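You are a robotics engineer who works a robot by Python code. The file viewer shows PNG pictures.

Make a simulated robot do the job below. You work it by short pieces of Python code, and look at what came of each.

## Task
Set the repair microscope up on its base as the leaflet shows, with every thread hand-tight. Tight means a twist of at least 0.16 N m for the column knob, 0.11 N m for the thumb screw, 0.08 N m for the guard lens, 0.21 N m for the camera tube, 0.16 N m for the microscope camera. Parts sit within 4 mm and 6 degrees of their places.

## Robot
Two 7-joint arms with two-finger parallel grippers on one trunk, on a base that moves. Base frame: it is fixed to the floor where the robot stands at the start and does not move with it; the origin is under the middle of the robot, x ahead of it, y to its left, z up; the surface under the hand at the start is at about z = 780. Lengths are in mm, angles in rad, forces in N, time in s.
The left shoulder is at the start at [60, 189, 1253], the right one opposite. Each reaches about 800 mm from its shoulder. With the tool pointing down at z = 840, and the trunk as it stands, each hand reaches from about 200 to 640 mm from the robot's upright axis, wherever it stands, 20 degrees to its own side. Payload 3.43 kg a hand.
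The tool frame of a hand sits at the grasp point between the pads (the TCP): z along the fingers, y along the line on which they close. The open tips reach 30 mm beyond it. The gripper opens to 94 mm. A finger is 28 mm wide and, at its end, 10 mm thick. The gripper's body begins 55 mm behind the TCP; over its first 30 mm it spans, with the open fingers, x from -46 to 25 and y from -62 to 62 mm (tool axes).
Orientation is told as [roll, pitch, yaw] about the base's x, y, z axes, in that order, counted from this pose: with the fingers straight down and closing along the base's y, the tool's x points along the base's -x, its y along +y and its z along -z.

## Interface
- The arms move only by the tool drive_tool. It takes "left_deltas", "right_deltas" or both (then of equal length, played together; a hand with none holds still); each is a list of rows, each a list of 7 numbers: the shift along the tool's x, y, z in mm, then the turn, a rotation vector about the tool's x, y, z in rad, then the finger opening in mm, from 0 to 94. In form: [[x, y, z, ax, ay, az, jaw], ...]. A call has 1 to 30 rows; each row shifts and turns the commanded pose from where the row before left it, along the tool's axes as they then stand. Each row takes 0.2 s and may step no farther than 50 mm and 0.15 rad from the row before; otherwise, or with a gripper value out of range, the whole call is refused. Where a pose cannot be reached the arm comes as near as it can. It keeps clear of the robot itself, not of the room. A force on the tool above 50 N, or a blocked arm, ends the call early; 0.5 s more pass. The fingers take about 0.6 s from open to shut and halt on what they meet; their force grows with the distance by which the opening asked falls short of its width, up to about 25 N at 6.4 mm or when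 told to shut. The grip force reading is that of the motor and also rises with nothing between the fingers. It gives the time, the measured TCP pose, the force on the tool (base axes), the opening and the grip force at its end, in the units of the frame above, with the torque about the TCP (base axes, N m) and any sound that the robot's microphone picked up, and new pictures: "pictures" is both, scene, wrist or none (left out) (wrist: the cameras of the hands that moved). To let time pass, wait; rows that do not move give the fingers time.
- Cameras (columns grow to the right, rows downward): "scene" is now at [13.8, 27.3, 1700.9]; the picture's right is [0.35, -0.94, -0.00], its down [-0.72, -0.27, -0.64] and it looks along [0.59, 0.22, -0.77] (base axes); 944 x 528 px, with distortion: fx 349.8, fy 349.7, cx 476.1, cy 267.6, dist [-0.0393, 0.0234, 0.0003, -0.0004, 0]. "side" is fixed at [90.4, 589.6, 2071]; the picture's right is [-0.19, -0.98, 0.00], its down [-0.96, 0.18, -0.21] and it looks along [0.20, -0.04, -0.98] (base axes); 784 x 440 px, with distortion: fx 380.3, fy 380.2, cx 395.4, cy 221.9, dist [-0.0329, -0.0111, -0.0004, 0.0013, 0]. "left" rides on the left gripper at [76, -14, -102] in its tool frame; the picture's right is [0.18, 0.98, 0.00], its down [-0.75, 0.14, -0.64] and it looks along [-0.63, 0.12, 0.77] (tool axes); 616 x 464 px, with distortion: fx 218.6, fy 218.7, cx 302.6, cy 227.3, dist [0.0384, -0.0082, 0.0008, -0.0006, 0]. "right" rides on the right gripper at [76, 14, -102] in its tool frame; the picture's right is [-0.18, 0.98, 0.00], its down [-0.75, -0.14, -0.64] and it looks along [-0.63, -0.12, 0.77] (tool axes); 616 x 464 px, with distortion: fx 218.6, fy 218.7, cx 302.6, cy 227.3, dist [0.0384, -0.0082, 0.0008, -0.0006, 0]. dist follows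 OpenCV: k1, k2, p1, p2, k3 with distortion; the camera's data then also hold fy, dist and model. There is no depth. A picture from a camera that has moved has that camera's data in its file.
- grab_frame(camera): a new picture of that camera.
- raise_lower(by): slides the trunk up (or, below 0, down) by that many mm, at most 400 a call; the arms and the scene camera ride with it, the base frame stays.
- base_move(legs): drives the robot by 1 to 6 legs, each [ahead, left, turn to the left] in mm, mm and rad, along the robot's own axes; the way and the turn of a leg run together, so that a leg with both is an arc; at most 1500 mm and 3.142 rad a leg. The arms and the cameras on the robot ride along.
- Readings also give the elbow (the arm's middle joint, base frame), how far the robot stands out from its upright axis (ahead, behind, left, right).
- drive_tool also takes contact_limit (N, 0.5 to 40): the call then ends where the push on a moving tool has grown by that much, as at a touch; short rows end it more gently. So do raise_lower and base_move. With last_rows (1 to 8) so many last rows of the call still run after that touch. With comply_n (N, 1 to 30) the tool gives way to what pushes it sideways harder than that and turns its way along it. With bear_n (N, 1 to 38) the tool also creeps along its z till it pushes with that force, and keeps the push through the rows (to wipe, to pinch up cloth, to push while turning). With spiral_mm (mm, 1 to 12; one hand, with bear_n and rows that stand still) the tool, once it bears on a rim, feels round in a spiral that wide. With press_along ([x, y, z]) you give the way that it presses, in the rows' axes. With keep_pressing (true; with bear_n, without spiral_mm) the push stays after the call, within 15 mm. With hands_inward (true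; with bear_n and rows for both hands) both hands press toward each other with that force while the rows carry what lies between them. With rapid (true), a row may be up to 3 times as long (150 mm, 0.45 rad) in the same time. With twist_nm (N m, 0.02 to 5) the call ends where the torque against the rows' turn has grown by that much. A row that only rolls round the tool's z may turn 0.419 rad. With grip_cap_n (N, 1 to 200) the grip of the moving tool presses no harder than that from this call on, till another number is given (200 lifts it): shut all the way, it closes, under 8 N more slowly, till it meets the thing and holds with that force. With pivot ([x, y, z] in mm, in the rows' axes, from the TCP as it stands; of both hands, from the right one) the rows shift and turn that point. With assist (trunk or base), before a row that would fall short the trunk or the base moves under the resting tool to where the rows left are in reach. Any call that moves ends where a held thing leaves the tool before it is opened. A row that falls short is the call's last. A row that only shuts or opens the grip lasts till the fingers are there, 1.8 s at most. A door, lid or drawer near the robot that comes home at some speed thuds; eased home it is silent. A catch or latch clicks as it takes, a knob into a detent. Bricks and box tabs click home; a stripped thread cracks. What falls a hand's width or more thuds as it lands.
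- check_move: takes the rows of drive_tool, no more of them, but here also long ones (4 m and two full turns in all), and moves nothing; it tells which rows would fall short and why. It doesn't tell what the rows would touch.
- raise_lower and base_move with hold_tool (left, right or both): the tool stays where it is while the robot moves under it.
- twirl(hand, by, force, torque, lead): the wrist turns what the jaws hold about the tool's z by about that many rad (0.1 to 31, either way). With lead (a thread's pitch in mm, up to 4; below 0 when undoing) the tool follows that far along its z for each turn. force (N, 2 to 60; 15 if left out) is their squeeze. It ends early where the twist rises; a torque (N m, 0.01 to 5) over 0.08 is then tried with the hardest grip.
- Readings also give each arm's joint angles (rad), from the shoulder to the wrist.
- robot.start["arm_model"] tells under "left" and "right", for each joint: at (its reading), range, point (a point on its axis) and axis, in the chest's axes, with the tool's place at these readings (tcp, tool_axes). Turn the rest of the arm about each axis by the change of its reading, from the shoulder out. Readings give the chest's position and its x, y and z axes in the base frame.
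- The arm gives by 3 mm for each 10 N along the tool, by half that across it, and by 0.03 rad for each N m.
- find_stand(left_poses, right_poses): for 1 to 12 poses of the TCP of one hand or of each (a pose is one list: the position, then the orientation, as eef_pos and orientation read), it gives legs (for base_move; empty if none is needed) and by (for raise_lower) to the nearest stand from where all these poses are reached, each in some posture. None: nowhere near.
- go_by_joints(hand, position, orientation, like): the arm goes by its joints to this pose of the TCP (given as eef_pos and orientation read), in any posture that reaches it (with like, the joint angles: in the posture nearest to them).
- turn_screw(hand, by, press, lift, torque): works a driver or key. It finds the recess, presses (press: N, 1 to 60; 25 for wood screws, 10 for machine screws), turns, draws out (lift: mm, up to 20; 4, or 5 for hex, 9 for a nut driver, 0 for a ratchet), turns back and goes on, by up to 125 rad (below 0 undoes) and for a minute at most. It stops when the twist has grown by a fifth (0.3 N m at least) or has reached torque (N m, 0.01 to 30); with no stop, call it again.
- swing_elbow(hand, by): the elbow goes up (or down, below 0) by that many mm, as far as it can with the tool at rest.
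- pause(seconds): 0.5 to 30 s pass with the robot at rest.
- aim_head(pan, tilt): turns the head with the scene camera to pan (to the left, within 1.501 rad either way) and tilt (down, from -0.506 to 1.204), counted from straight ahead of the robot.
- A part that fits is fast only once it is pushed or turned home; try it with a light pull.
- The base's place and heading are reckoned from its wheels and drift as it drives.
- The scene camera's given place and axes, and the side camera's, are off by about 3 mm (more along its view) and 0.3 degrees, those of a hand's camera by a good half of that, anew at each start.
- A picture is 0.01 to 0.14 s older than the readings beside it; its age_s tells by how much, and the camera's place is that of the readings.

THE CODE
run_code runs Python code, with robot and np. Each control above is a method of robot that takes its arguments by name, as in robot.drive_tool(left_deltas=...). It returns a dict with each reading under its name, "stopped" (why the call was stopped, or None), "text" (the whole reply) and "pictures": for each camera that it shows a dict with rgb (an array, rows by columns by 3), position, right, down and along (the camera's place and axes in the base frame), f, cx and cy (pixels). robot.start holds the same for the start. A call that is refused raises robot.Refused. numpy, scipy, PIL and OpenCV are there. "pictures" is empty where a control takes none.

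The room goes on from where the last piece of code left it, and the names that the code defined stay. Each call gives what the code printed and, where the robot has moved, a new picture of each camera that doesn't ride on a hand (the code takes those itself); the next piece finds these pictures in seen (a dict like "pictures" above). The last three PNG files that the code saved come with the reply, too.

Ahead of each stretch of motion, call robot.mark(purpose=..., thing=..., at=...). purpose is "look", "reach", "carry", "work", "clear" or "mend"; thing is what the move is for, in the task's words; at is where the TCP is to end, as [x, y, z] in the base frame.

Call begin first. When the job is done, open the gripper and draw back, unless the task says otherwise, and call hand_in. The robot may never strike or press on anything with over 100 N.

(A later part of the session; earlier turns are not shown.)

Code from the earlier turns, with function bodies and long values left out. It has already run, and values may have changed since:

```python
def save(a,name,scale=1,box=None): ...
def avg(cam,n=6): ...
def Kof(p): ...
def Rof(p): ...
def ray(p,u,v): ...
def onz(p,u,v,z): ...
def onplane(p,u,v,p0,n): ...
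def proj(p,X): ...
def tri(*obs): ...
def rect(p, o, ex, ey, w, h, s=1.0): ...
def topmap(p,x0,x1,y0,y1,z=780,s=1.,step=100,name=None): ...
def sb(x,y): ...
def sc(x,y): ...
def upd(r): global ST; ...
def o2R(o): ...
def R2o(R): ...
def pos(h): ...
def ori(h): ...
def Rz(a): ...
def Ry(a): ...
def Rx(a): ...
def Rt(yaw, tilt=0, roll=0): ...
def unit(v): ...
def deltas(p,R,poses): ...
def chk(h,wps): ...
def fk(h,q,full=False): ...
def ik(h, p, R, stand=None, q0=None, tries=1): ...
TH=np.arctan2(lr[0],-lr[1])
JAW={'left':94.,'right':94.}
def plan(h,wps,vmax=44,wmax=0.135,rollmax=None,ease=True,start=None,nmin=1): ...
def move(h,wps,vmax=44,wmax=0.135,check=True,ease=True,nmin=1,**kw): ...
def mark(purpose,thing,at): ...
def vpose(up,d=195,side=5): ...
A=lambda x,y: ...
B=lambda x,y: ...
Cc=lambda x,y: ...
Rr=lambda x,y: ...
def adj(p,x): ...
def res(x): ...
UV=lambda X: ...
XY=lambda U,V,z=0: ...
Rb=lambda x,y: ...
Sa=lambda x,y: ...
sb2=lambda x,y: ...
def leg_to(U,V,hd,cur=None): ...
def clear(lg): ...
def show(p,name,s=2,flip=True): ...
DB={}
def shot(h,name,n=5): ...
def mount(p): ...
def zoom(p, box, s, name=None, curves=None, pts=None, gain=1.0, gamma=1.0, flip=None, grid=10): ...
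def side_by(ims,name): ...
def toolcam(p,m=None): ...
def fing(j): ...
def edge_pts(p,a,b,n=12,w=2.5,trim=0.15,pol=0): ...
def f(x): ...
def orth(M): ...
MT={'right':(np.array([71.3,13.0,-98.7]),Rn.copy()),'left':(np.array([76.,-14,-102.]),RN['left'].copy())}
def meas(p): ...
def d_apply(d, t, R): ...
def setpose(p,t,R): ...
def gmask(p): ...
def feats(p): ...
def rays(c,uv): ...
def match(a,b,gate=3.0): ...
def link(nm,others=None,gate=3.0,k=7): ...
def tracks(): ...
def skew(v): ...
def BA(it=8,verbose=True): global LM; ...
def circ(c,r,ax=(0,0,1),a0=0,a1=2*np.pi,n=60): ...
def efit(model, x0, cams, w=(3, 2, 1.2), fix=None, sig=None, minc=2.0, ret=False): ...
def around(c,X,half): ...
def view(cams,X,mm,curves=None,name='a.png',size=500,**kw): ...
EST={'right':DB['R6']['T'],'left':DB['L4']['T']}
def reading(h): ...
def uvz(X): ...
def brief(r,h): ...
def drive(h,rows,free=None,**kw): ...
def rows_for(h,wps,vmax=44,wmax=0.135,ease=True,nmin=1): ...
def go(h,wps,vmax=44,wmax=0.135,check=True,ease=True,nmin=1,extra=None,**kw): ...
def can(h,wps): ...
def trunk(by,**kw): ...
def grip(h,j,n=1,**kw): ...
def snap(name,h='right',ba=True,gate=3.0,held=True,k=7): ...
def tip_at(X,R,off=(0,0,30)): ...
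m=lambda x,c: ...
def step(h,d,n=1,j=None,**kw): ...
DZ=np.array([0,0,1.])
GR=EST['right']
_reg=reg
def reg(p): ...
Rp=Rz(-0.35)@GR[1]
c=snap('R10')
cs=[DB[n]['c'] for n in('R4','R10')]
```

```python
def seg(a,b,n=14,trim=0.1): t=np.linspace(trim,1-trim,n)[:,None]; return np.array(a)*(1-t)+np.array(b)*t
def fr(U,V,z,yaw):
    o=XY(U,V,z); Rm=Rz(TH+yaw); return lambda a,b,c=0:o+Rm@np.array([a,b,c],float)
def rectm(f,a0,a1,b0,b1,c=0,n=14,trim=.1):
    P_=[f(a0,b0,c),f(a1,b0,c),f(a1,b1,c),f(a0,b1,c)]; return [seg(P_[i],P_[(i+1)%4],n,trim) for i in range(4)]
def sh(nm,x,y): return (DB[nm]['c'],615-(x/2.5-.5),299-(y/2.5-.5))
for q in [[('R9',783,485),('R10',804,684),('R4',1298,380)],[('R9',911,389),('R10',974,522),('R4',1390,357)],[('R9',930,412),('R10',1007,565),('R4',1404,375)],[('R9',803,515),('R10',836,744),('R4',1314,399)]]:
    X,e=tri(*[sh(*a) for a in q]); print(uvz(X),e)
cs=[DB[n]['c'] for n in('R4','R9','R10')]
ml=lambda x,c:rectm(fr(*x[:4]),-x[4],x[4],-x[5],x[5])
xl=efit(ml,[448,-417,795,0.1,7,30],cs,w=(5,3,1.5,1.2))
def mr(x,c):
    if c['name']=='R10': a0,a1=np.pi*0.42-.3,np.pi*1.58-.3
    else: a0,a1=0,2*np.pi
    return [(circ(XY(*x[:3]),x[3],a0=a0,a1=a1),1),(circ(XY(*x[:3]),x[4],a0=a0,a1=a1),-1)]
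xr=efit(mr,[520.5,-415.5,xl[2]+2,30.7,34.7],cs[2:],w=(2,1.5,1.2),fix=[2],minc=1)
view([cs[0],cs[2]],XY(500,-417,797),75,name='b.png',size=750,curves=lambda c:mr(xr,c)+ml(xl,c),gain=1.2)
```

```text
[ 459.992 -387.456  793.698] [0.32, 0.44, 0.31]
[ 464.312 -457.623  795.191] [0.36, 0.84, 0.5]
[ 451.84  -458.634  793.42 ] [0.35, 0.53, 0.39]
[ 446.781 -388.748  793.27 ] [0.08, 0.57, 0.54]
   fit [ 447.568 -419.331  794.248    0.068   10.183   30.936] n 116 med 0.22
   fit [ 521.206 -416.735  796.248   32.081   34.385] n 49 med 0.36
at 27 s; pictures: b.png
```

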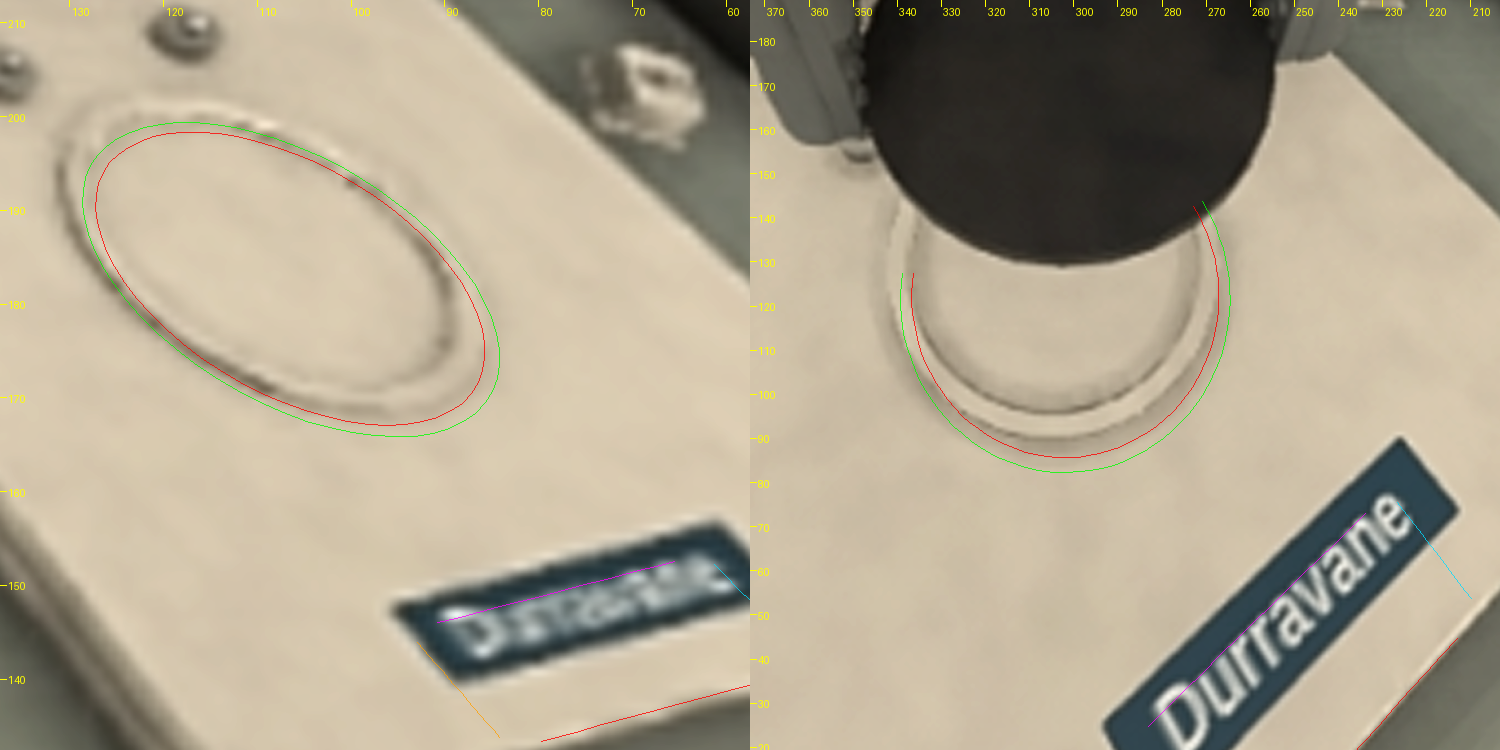

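```python
xl=efit(ml,[455.7,-423.1,794,0.07,6.4,35],cs,w=(2,1.5,1.2))
print([uvz(onz(cs[2],*q,796.5)) for q in [(337.5,128),(271.3,128),(304,95.8)]])
xr=efit(mr,[528,-415.5,xl[2]+2,30.7,34.7],cs[2:],w=(2,1.5,1.2),fix=[2],minc=1)
view([cs[0],cs[2]],XY(500,-417,797),75,name='b.png',size=750,curves=lambda c:mr(xr,c)+ml(xl,c),gain=1.2)
# the held plate, in the tool frame
tc=toolcam(DB['R10'],MT['right']); up_t=GR[1].T@DZ
mh=lambda x,c:[circ(x[:3],30.1,up_t,np.pi*.25,np.pi*1.1),circ(x[:3],30.1,up_t,np.pi*1.35,np.pi*2.1)]
x0=GR[1].T@(XY(674.3,103.05,783)-GR[0]); print(x0)
xh=efit(lambda x,c:[circ(x[:3],30.1,up_t)],x0,[tc],w=(2,1.2)); zoom(tc,(220,100,390,240),6,'a.png',curves=[circ(xh,30.1,up_t)],gain=1.5)
```

```text
fit [ 455.713 -423.002  794.118    0.072    6.917   35.165] n 168 med 0.08
[array([ 538.918, -388.748,  796.5  ]), array([ 507.772, -441.905,  796.5  ]), array([ 500.571, -402.618,  796.5  ])]
   fit [ 528.227 -417.788  796.118   31.79    35.175] n 109 med 0.11
[ 5.846  0.064 28.243]
   fit [ 7.348 -0.35  26.073] n 50 med 0.23
at 27 s; pictures: b.png, a.png
```

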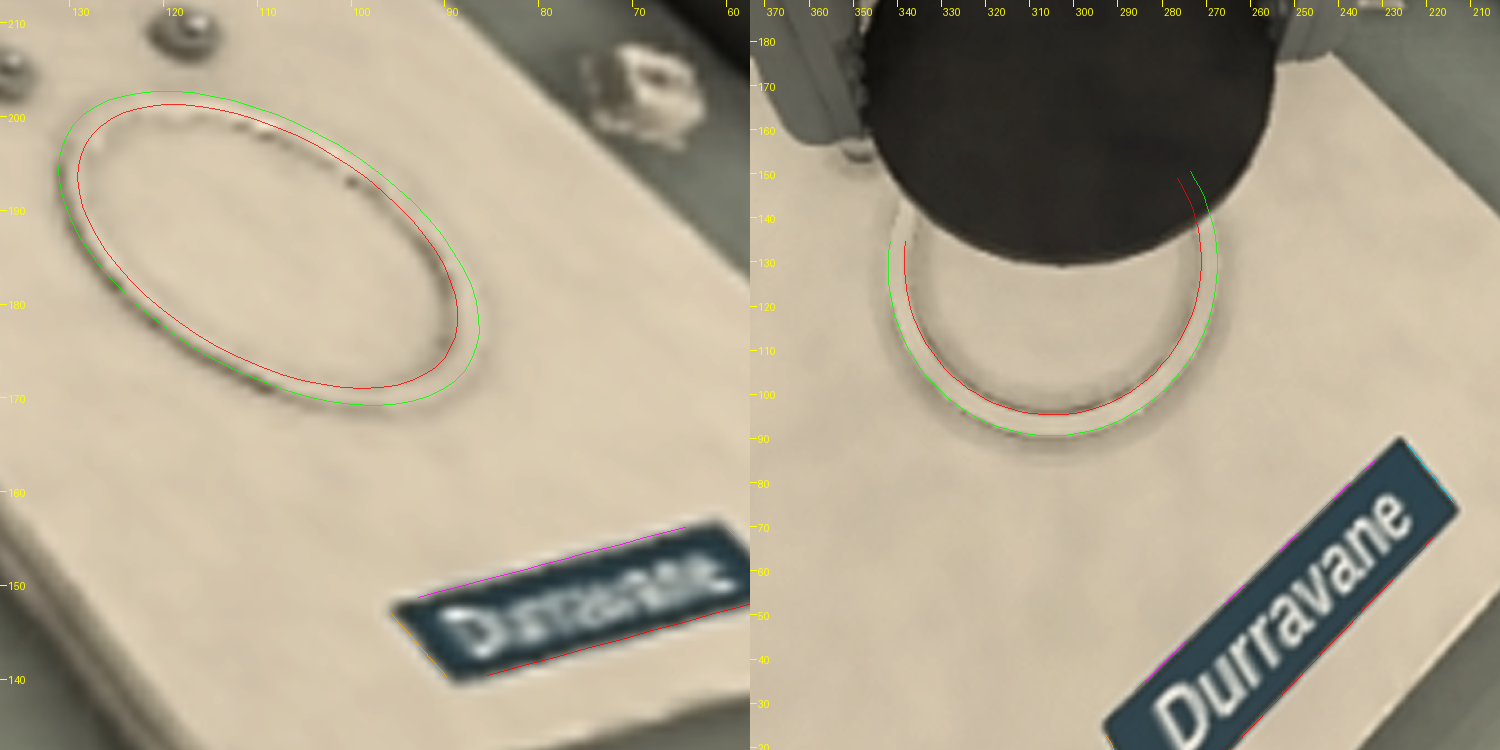

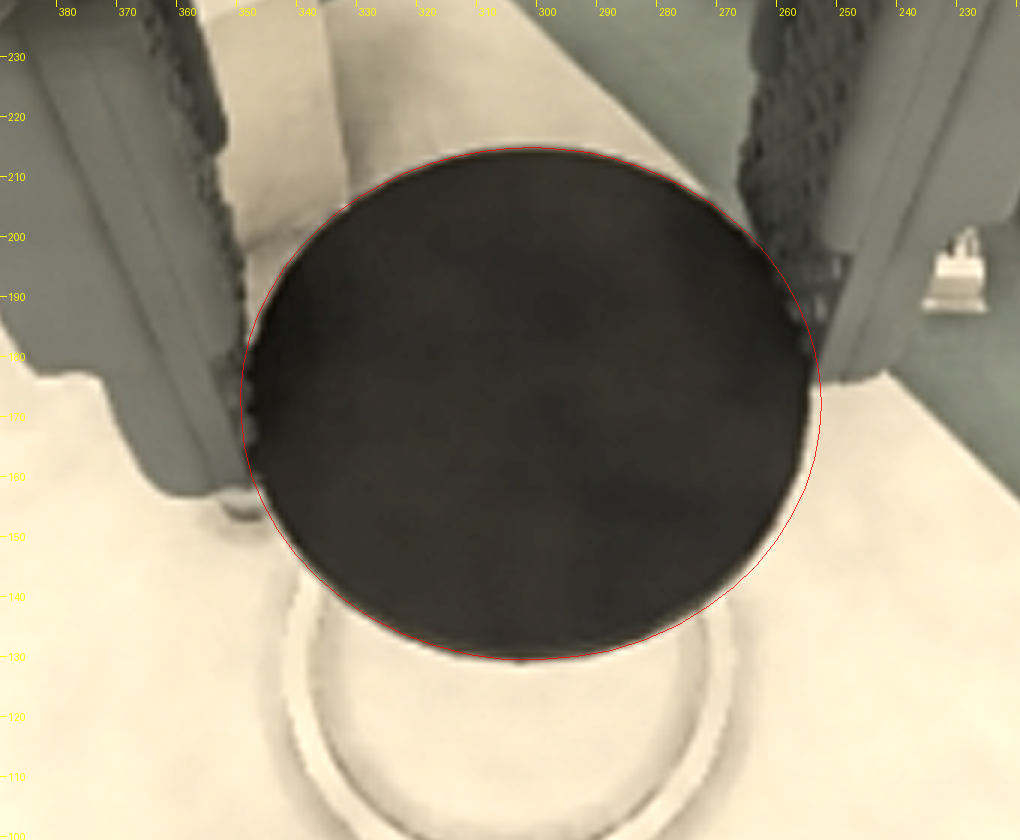

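```python
BY=0.072; STG=XY(528.2,-417.8,794.1)
off=np.array([5.9,0.0,29.2]); Rp=Rz(-0.35)@GR[1]
r=go('right',[(tip_at(STG+[0,0,10],Rp,off),Rp)],vmax=30)
c=snap('R11')
def held(h,off): return EST[h][0]+EST[h][1]@np.array(off,float)
print(uvz(held('right',off)-STG))
zoom(c,(220,100,390,240),7,'a.png',curves=mr(xr,c)+[circ(held('right',off)+[0,0,2],30),circ(held('right',off)-[0,0,2],30)],gain=1.3)
```

```text
right t 28.8 uvz [ 533.5 -419.7  833.5] ori [ 0.003 -0.075 -0.348] F [-0.1 -0.1 -0.3] T [ 0.02 -0.    0.01] w 58.1 g 14.0 q [ 0.72  0.99  0.43  1.26  0.08  0.39 -0.43] chest 1189.4 
   read-pred [ 1.8 -0.7 -0.2] [ 5. -2. -4.]
R11 {'R10': 86, 'R9': 35, 'R4': 16, 'R6': 0, 'R7': 0, 'R5': 0, 'L4': 0}
BA 8 pics 422 pts med px 0.10 mount [ 71.972  12.941 -99.14 ] [-6.769 -1.419 -2.826] drift {}
   R11 inl 91 true-read [-0.2 -0.3 -0.5 -0.1  1.4 -1.1]
   est [ 533.   -419.7   833.46] [ 0.004 -0.074 -0.347]
[ 1.324 -0.522  9.804]
at 29 s; pictures: scene, side, a.png
```

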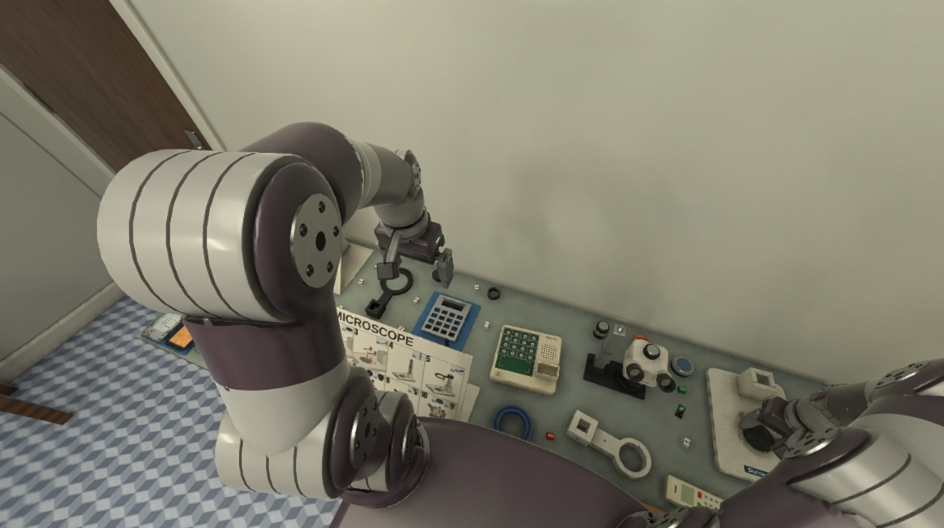

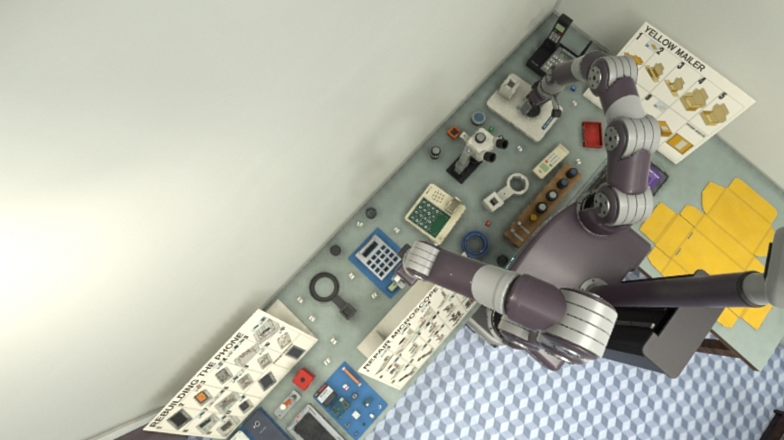

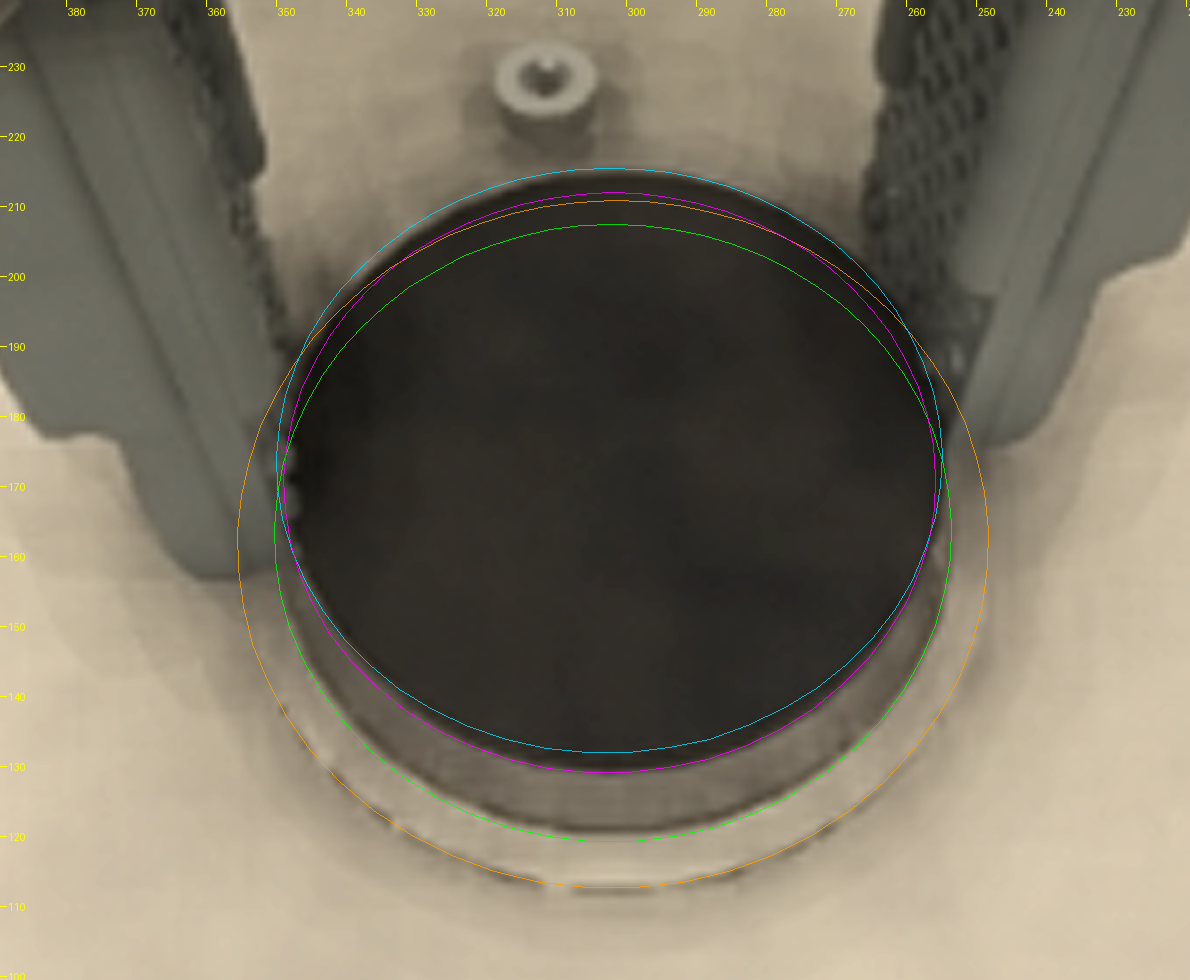

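```python
off=np.array([5.9,-0.5,29.2])
e=STG-held('right',off); e[2]=-3; R=EST['right'][1]
r=drive('right',[[*(R.T@e),0,0,0,54]]+[[*(R.T@(-1.2*DZ)),0,0,0,54]]*6,contact_limit=2.5)
c=snap('R12')
print(uvz(held('right',off)-STG))
zoom(c,(220,100,390,240),7,'a.png',curves=mr(xr,c)+[circ(held('right',off)+[0,0,2],30),circ(held('right',off)-[0,0,2],30)],gain=1.3)
```

```text
right t 29.9 uvz [ 532.7 -417.9  831.9] ori [ 0.001 -0.073 -0.348] F [ 0.  -0.6  0.9] T [-0.05  0.01 -0.03] w 58.1 g 14.6 q [ 0.72  0.99  0.43  1.26  0.07  0.39 -0.43] chest 1189.4 STOP stopped in row 3 (right hand): the force on the tool changed by as much as was asked; the commanded pose now lies on the row's line, as far along as the tool got
   >> stopped in row 3 (right hand): the force on the tool changed by as much as was asked; the commanded pose now lies on the row's line, as far along as the tool got
R12 {'R11': 167, 'R10': 79, 'R9': 36, 'R4': 15, 'R6': 0, 'R7': 0, 'R5': 0}
BA 9 pics 539 pts med px 0.10 mount [ 71.984  12.954 -99.212] [-6.727 -0.793 -2.704] drift {}
   R12 inl 173 true-read [ 0.3 -0.3 -0.2 -0.1  1.  -0.8]
   est [ 532.23 -418.18  831.94] [ 0.003 -0.073 -0.346]
[0.36  0.498 8.29 ]
at 30 s; pictures: scene, side, a.png
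```

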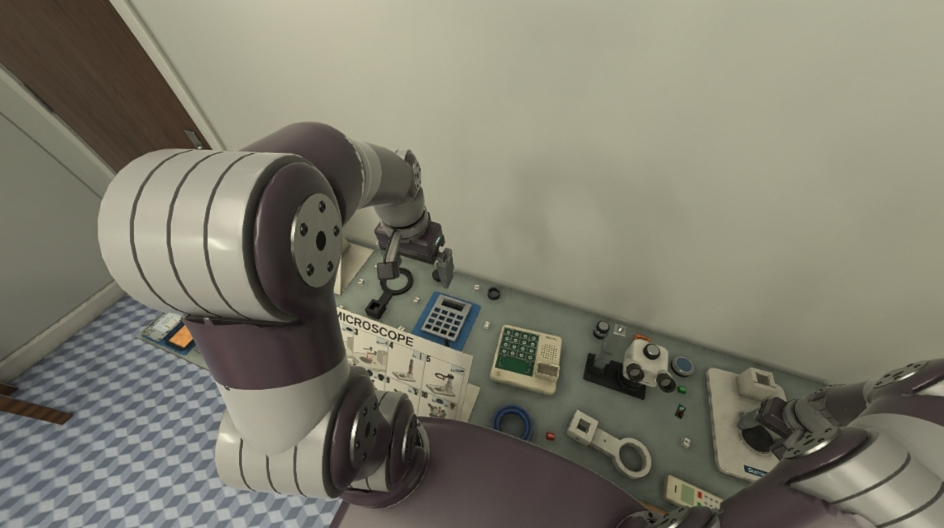

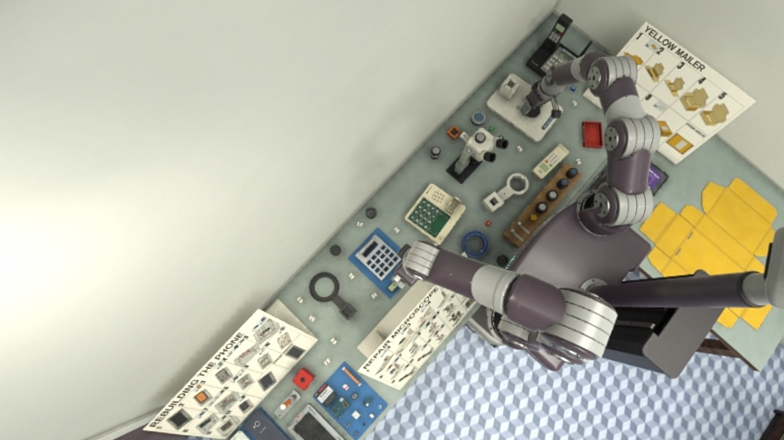

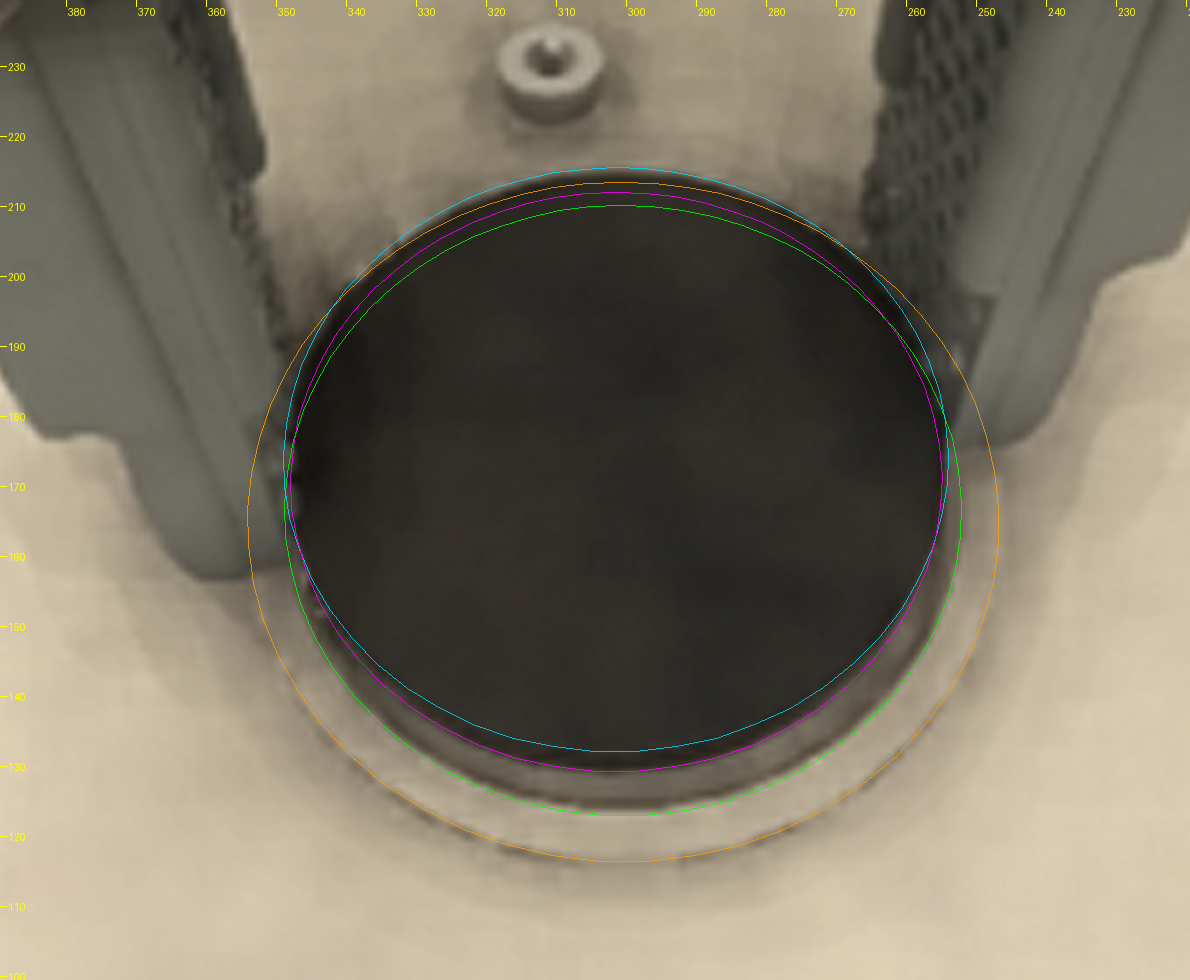

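```python
bR,e=tri((DB['R12']['c'],311,231),(DB['R11']['c'],311.6,228.4),(DB['R4']['c'],117.8,209.2)); print(uvz(bR),e)
bL=onz(DB['R4']['c'],137.2,205,bR[2]); print(uvz(bL), uvz(onz(DB['R10']['c'],349,157.5,bR[2])))
t,R=EST['right']; print(R.T@(bL-t),R.T@(bR-t))
print([uvz(t+R@np.array([x,y,30])) for x in(14,-14) for y in (30,-30)])
```

```text
[ 575.856 -436.292  800.03 ] [0.27, 0.3, 0.55]
[ 572.126 -391.804  800.03 ] [ 570.166 -390.059  800.03 ]
[-26.16   38.265  34.016] [-44.727  -2.316  35.263]
[array([ 531.369, -385.887,  801.085]), array([ 511.004, -442.325,  800.922]), array([ 557.635, -395.37 ,  803.127]), array([ 537.27 , -451.809,  802.963])]
at 30 s; pictures: none, as the robot has not moved
```

```python
e=STG-held('right',off); e[2]=-1; R=EST['right'][1]
r=drive('right',[[*(R.T@e),0,0,0,54]]+[[*(R.T@(-1.0*DZ)),0,0,0,54]]*7,contact_limit=4)
c=snap('R13')
print(uvz(held('right',off)-STG))
zoom(c,(220,100,390,240),7,'a.png',curves=mr(xr,c)+[circ(held('right',off)+[0,0,2],30),circ(held('right',off)-[0,0,2],30)],gain=1.3)
```

```text
right t 31.0 uvz [ 532.1 -417.9  831.9] ori [ 0.001 -0.073 -0.348] F [ 0.3 -0.3  0.9] T [-0.03  0.01  0.03] w 58.1 g 14.8 q [ 0.72  0.99  0.44  1.26  0.08  0.38 -0.43] chest 1189.4 STOP stopped in row 3 (right hand): the force on the tool changed by as much as was asked; the commanded pose now lies on the row's line, as far along as the tool got
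   >> stopped in row 3 (right hand): the force on the tool changed by as much as was asked; the commanded pose now lies on the row's line, as far along as the tool got
R13 {'R12': 197, 'R11': 170, 'R10': 87, 'R9': 34, 'R4': 17, 'R6': 0, 'R7': 0}
BA 10 pics 614 pts med px 0.11 mount [ 71.983  12.996 -99.277] [-7.308 -0.735 -2.642] drift {}
   R13 inl 199 true-read [ 0.2 -0.3 -0.1 -0.2 -0.7 -0.8]
   est [ 531.55 -418.17  832.04] [ 0.003 -0.075 -0.346]
[-0.277  0.493  8.38 ]
at 31 s; pictures: scene, side, a.png
```

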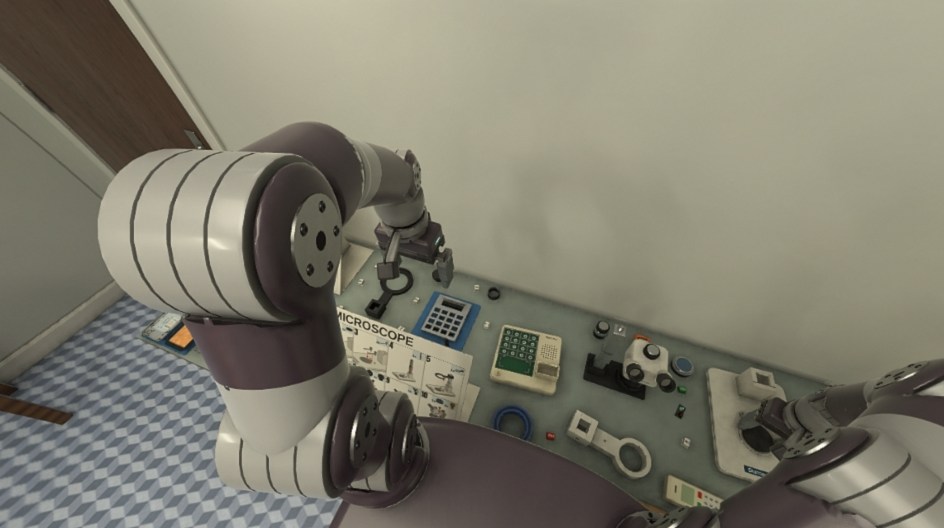

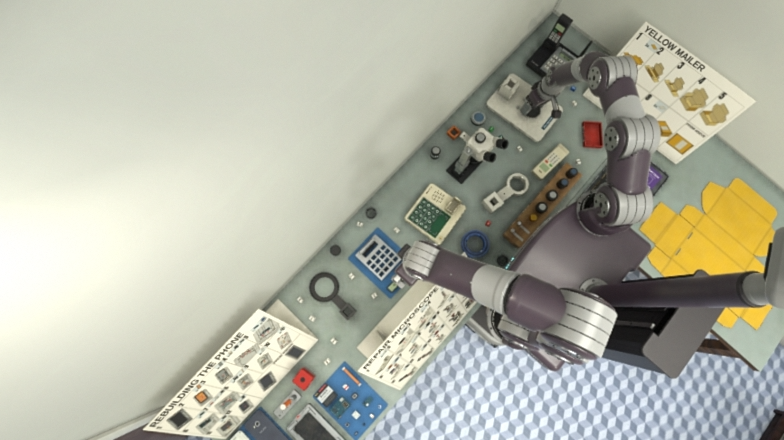

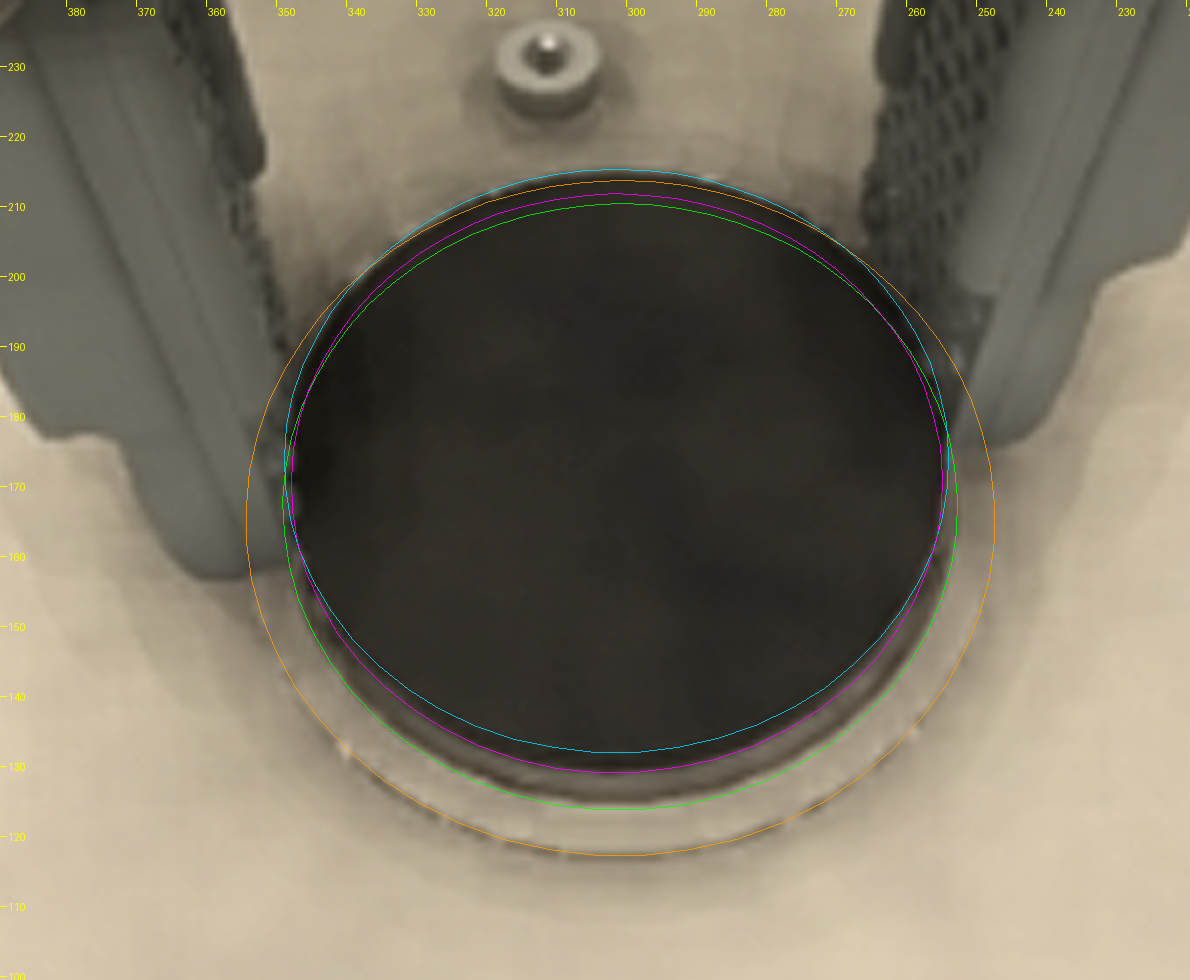

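```python
def mr2(x,c):
    a0,a1=(np.pi*0.42-.3,np.pi*1.58-.3) if c['name']=='R10' else (np.pi*0.66-.35,np.pi*1.34-.35)
    return [(circ(XY(*x[:3]),x[3],a0=a0,a1=a1),1),(circ(XY(*x[:3]),x[4],a0=a0,a1=a1),-1)]
xr2=efit(mr2,xr,[DB[n]['c'] for n in('R10','R11','R12','R13')],w=(1.5,1.2),minc=1)
xl=efit(ml,xl,[DB[n]['c'] for n in('R4','R9','R10','R11','R13')],w=(1.5,1.2))
show(DB['R13'],'a.png',2.5)
C=avg('scene'); save(C['rgb'],'b.png',8,(700,360,860,490))
Ss=avg('side'); save(Ss['rgb'],'c.png',8,(480,30,660,170))
```

```text
fit [ 527.211 -416.905  799.687   31.235   34.641] n 464 med 0.10
   fit [ 455.83  -422.235  796.74     0.071    6.908   34.894] n 254 med 0.08
at 31 s; pictures: a.png, b.png, c.png
```

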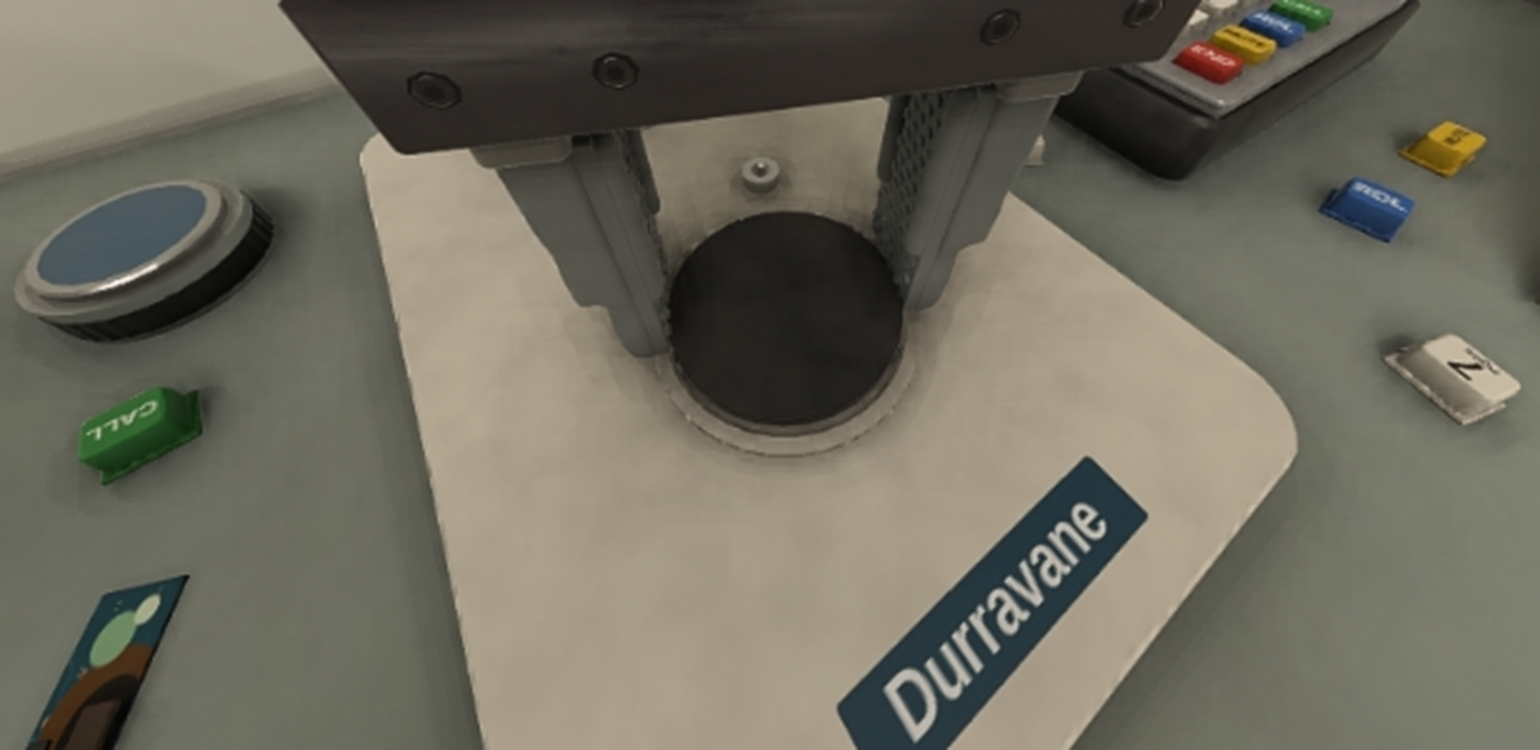

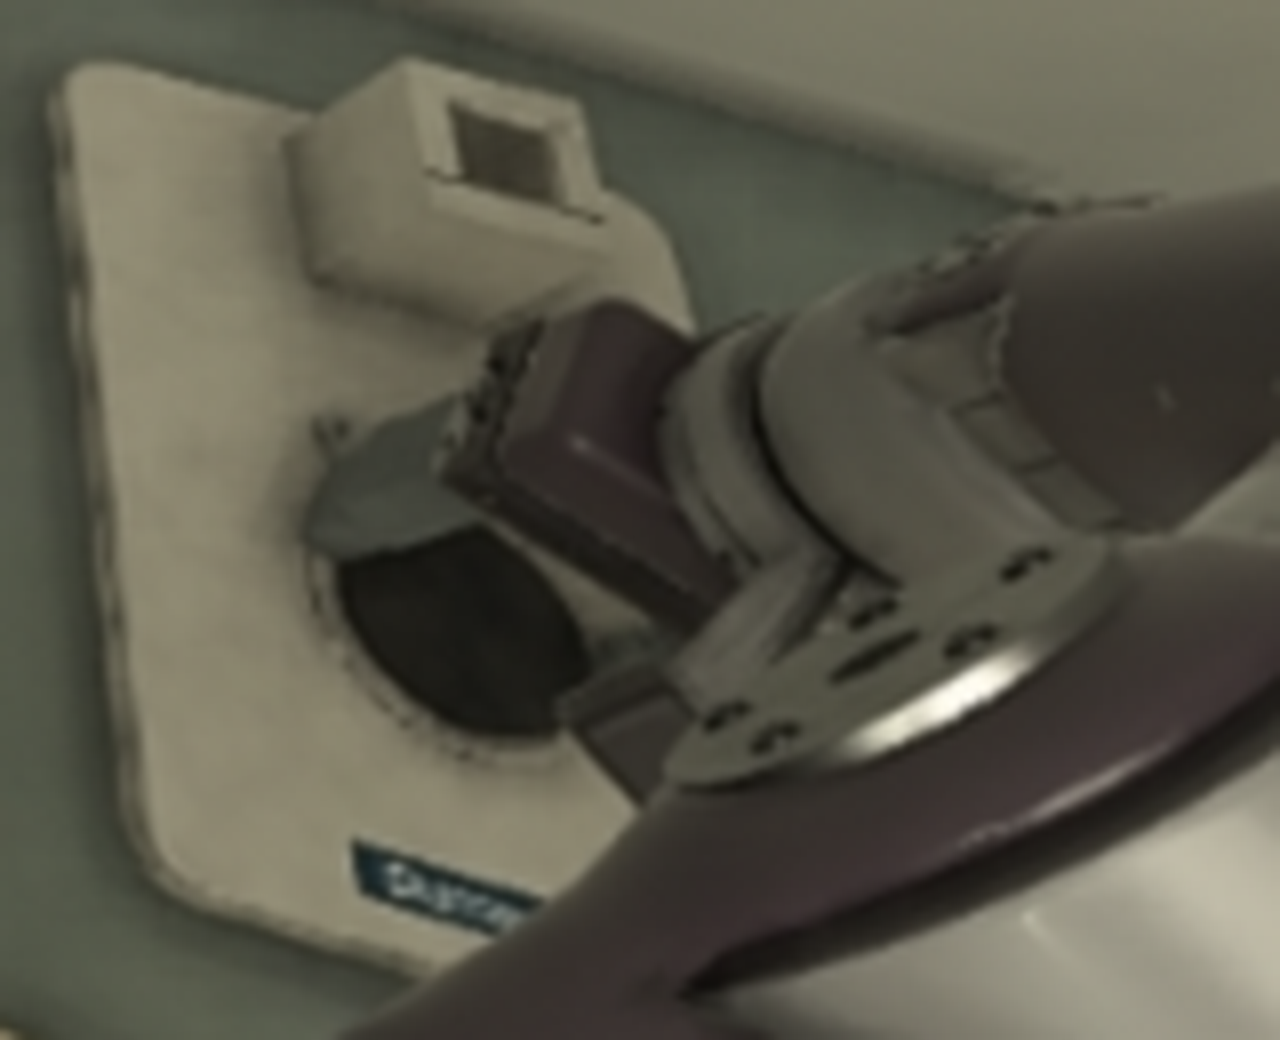

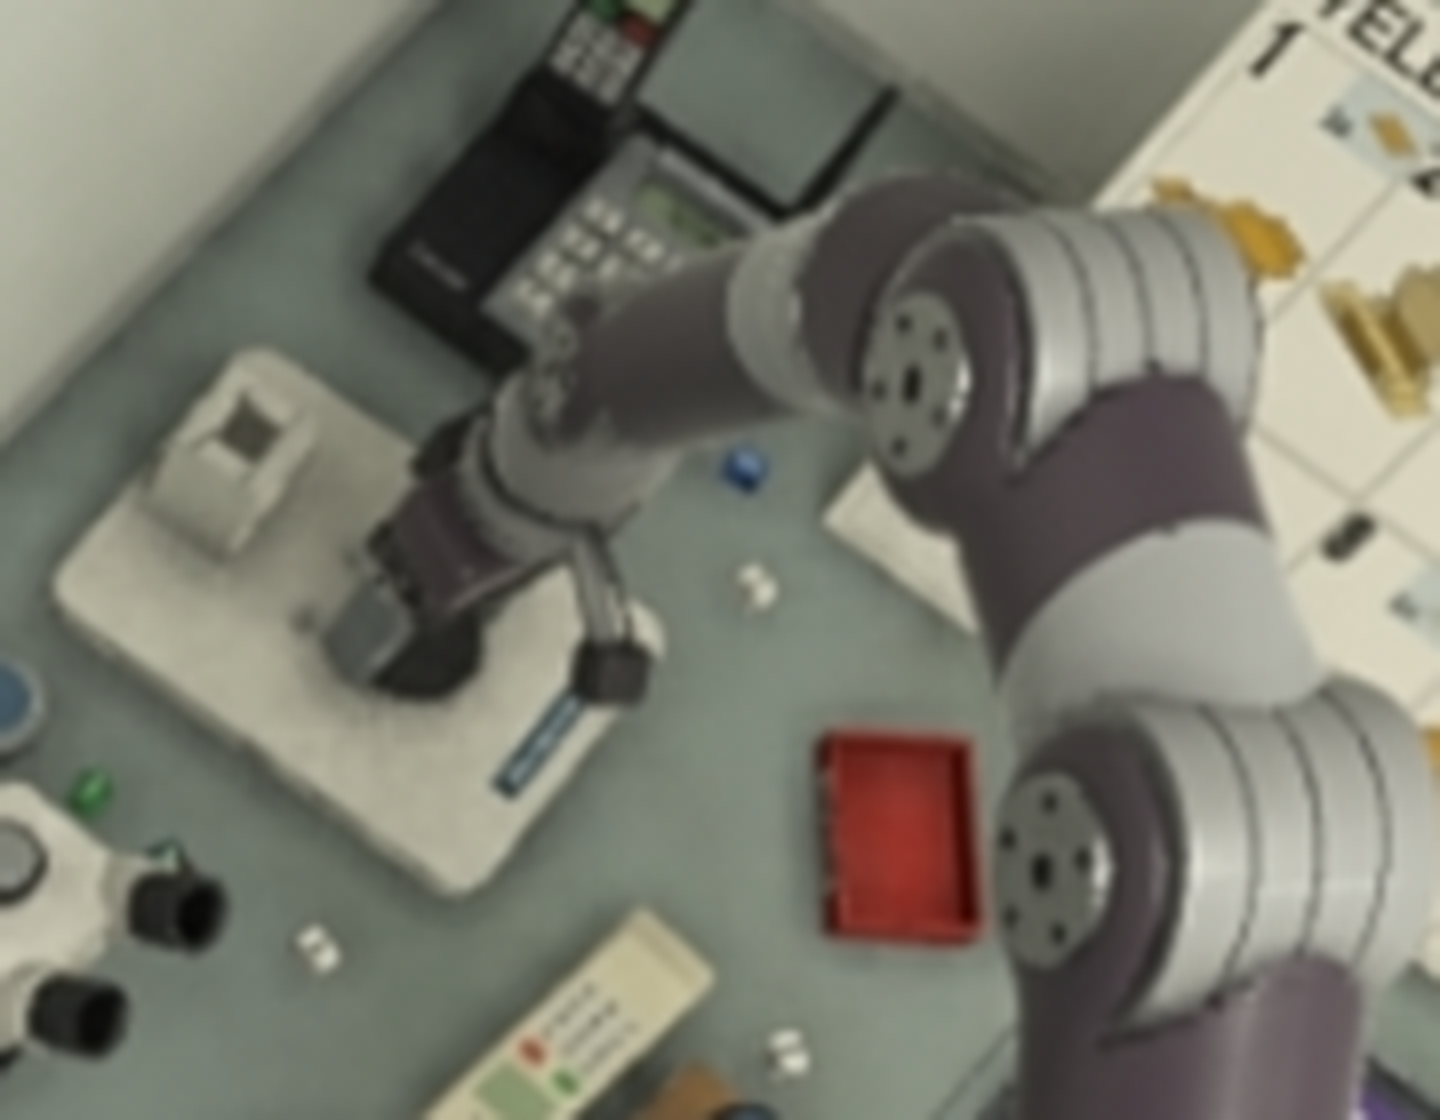

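```python
R=EST['right'][1]; bx=unit(R[:,0]*[1,1,0])
r=drive('right',[[*(R.T@(1.3*bx+0.3*DZ)),0,0,0,54]]+[[*(R.T@(-0.8*DZ)),0,0,0,54]]*5,contact_limit=3)
c=snap('R14')
zoom(c,(220,100,390,240),7,'a.png',gain=1.3)
```

```text
right t 32.4 uvz [ 530.5 -417.6  831. ] ori [ 0.001 -0.073 -0.348] F [ 0.4 -0.2  1.2] T [-0.04  0.04 -0.03] w 58.1 g 14.4 q [ 0.73  0.99  0.44  1.27  0.08  0.38 -0.43] chest 1189.4 STOP stopped in row 4 (right hand): the force on the tool changed by as much as was asked; the commanded pose now lies on the row's line, as far along as the tool got
   >> stopped in row 4 (right hand): the force on the tool changed by as much as was asked; the commanded pose now lies on the row's line, as far along as the tool got
R14 {'R13': 202, 'R12': 173, 'R11': 172, 'R10': 89, 'R9': 36, 'R4': 17, 'R6': 0}
BA 11 pics 647 pts med px 0.12 mount [ 71.946  13.    -99.376] [-7.138 -0.704 -2.58 ] drift {}
   R14 inl 216 true-read [-0.   0.1  0.8 -0.5 -0.9 -1. ]
   est [ 530.7  -418.32  831.87] [ 0.003 -0.075 -0.347]
at 32 s; pictures: scene, side, a.png
```

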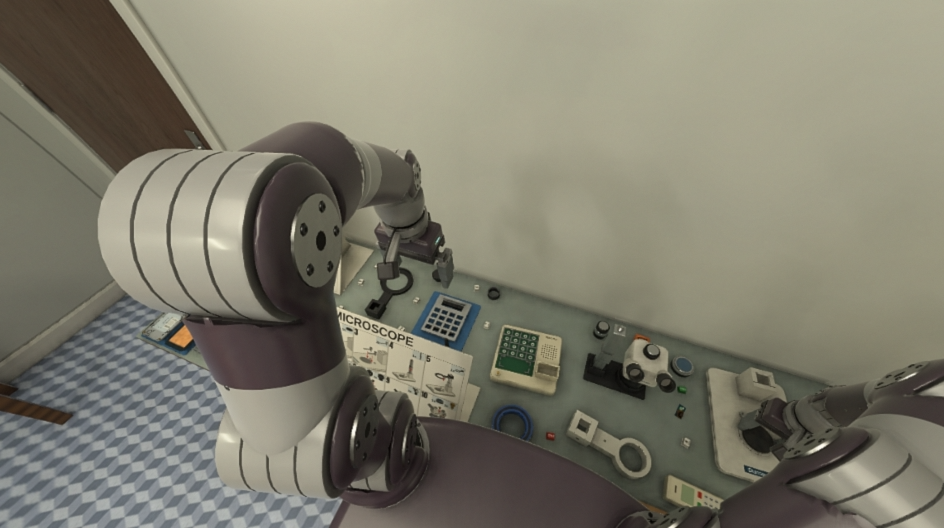

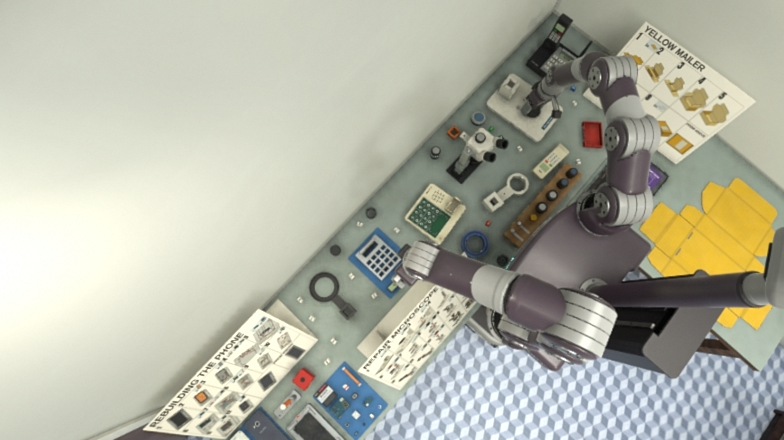

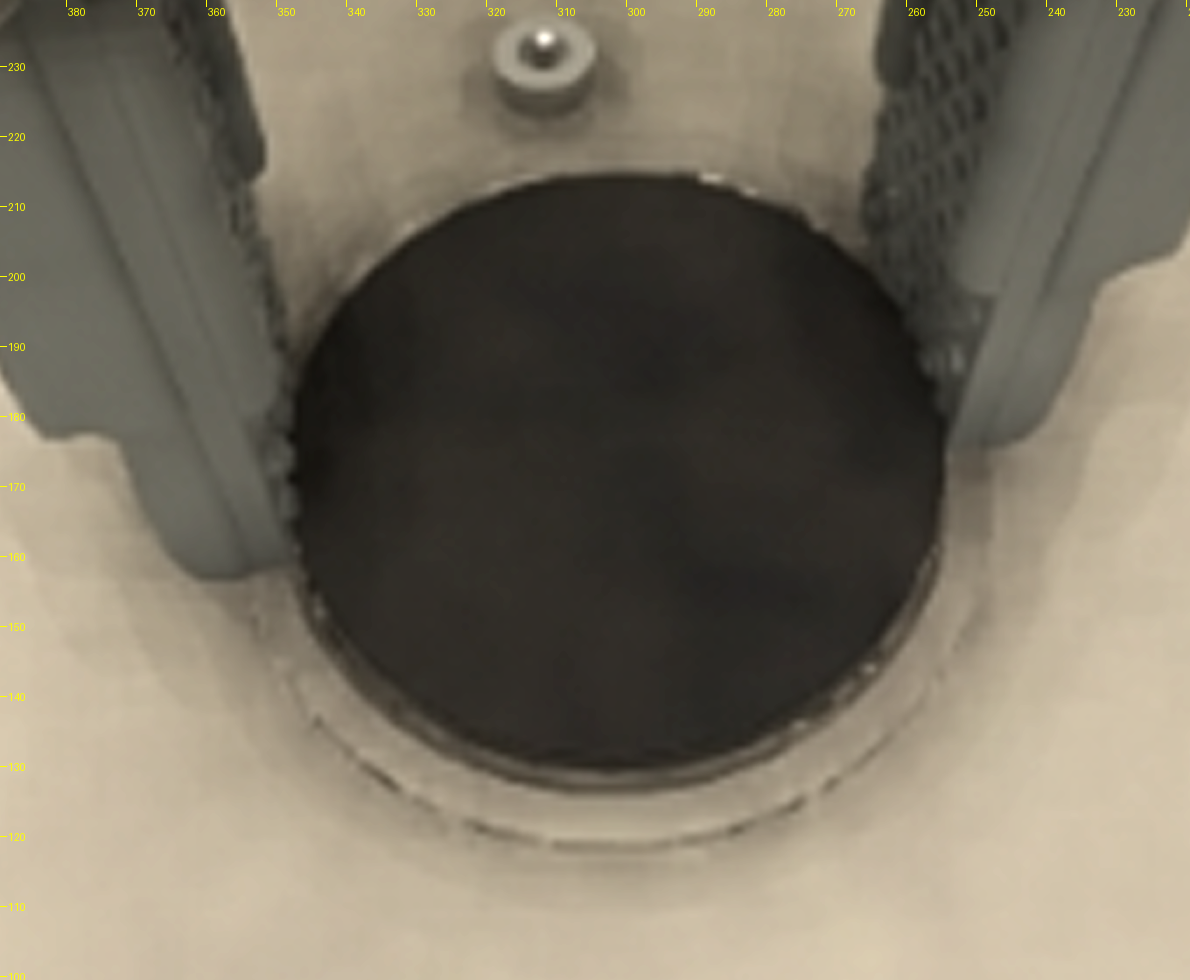

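```python
mark('clear','stage plate',EST['right'][0]+[0,0,25])
r=drive('right',[[0,0,0,0,0,0,66],[0,0,-4,0,0,0,68],[0,0,-16,0,0,0,68]])
c=snap('R15',held=False)
zoom(c,(220,80,390,220),7,'a.png',gain=1.3)
```

```text
right t 34.4 uvz [ 529.3 -417.   851.5] ori [ 0.002 -0.069 -0.346] F [0.2 0.5 0. ] T [0.01 0.   0.03] w 68.1 g 0.1 q [ 0.73  0.93  0.44  1.31  0.07  0.4  -0.43] chest 1189.4 
   read-pred [-0.   0.9 -0.3] [1. 6. 0.]
R15 {'R11': 137, 'R12': 143, 'R13': 145, 'R14': 157, 'R10': 111, 'R9': 43, 'R4': 24}
BA 12 pics 684 pts med px 0.13 mount [ 71.921  13.014 -99.417] [-7.194 -0.329 -2.343] drift {}
   R15 inl 191 true-read [ 0.3 -0.7  0.1  0.3  0.1  1.2]
   est [ 528.94 -417.2   851.07] [ 0.003 -0.071 -0.347]
at 34 s; pictures: scene, side, a.png
```

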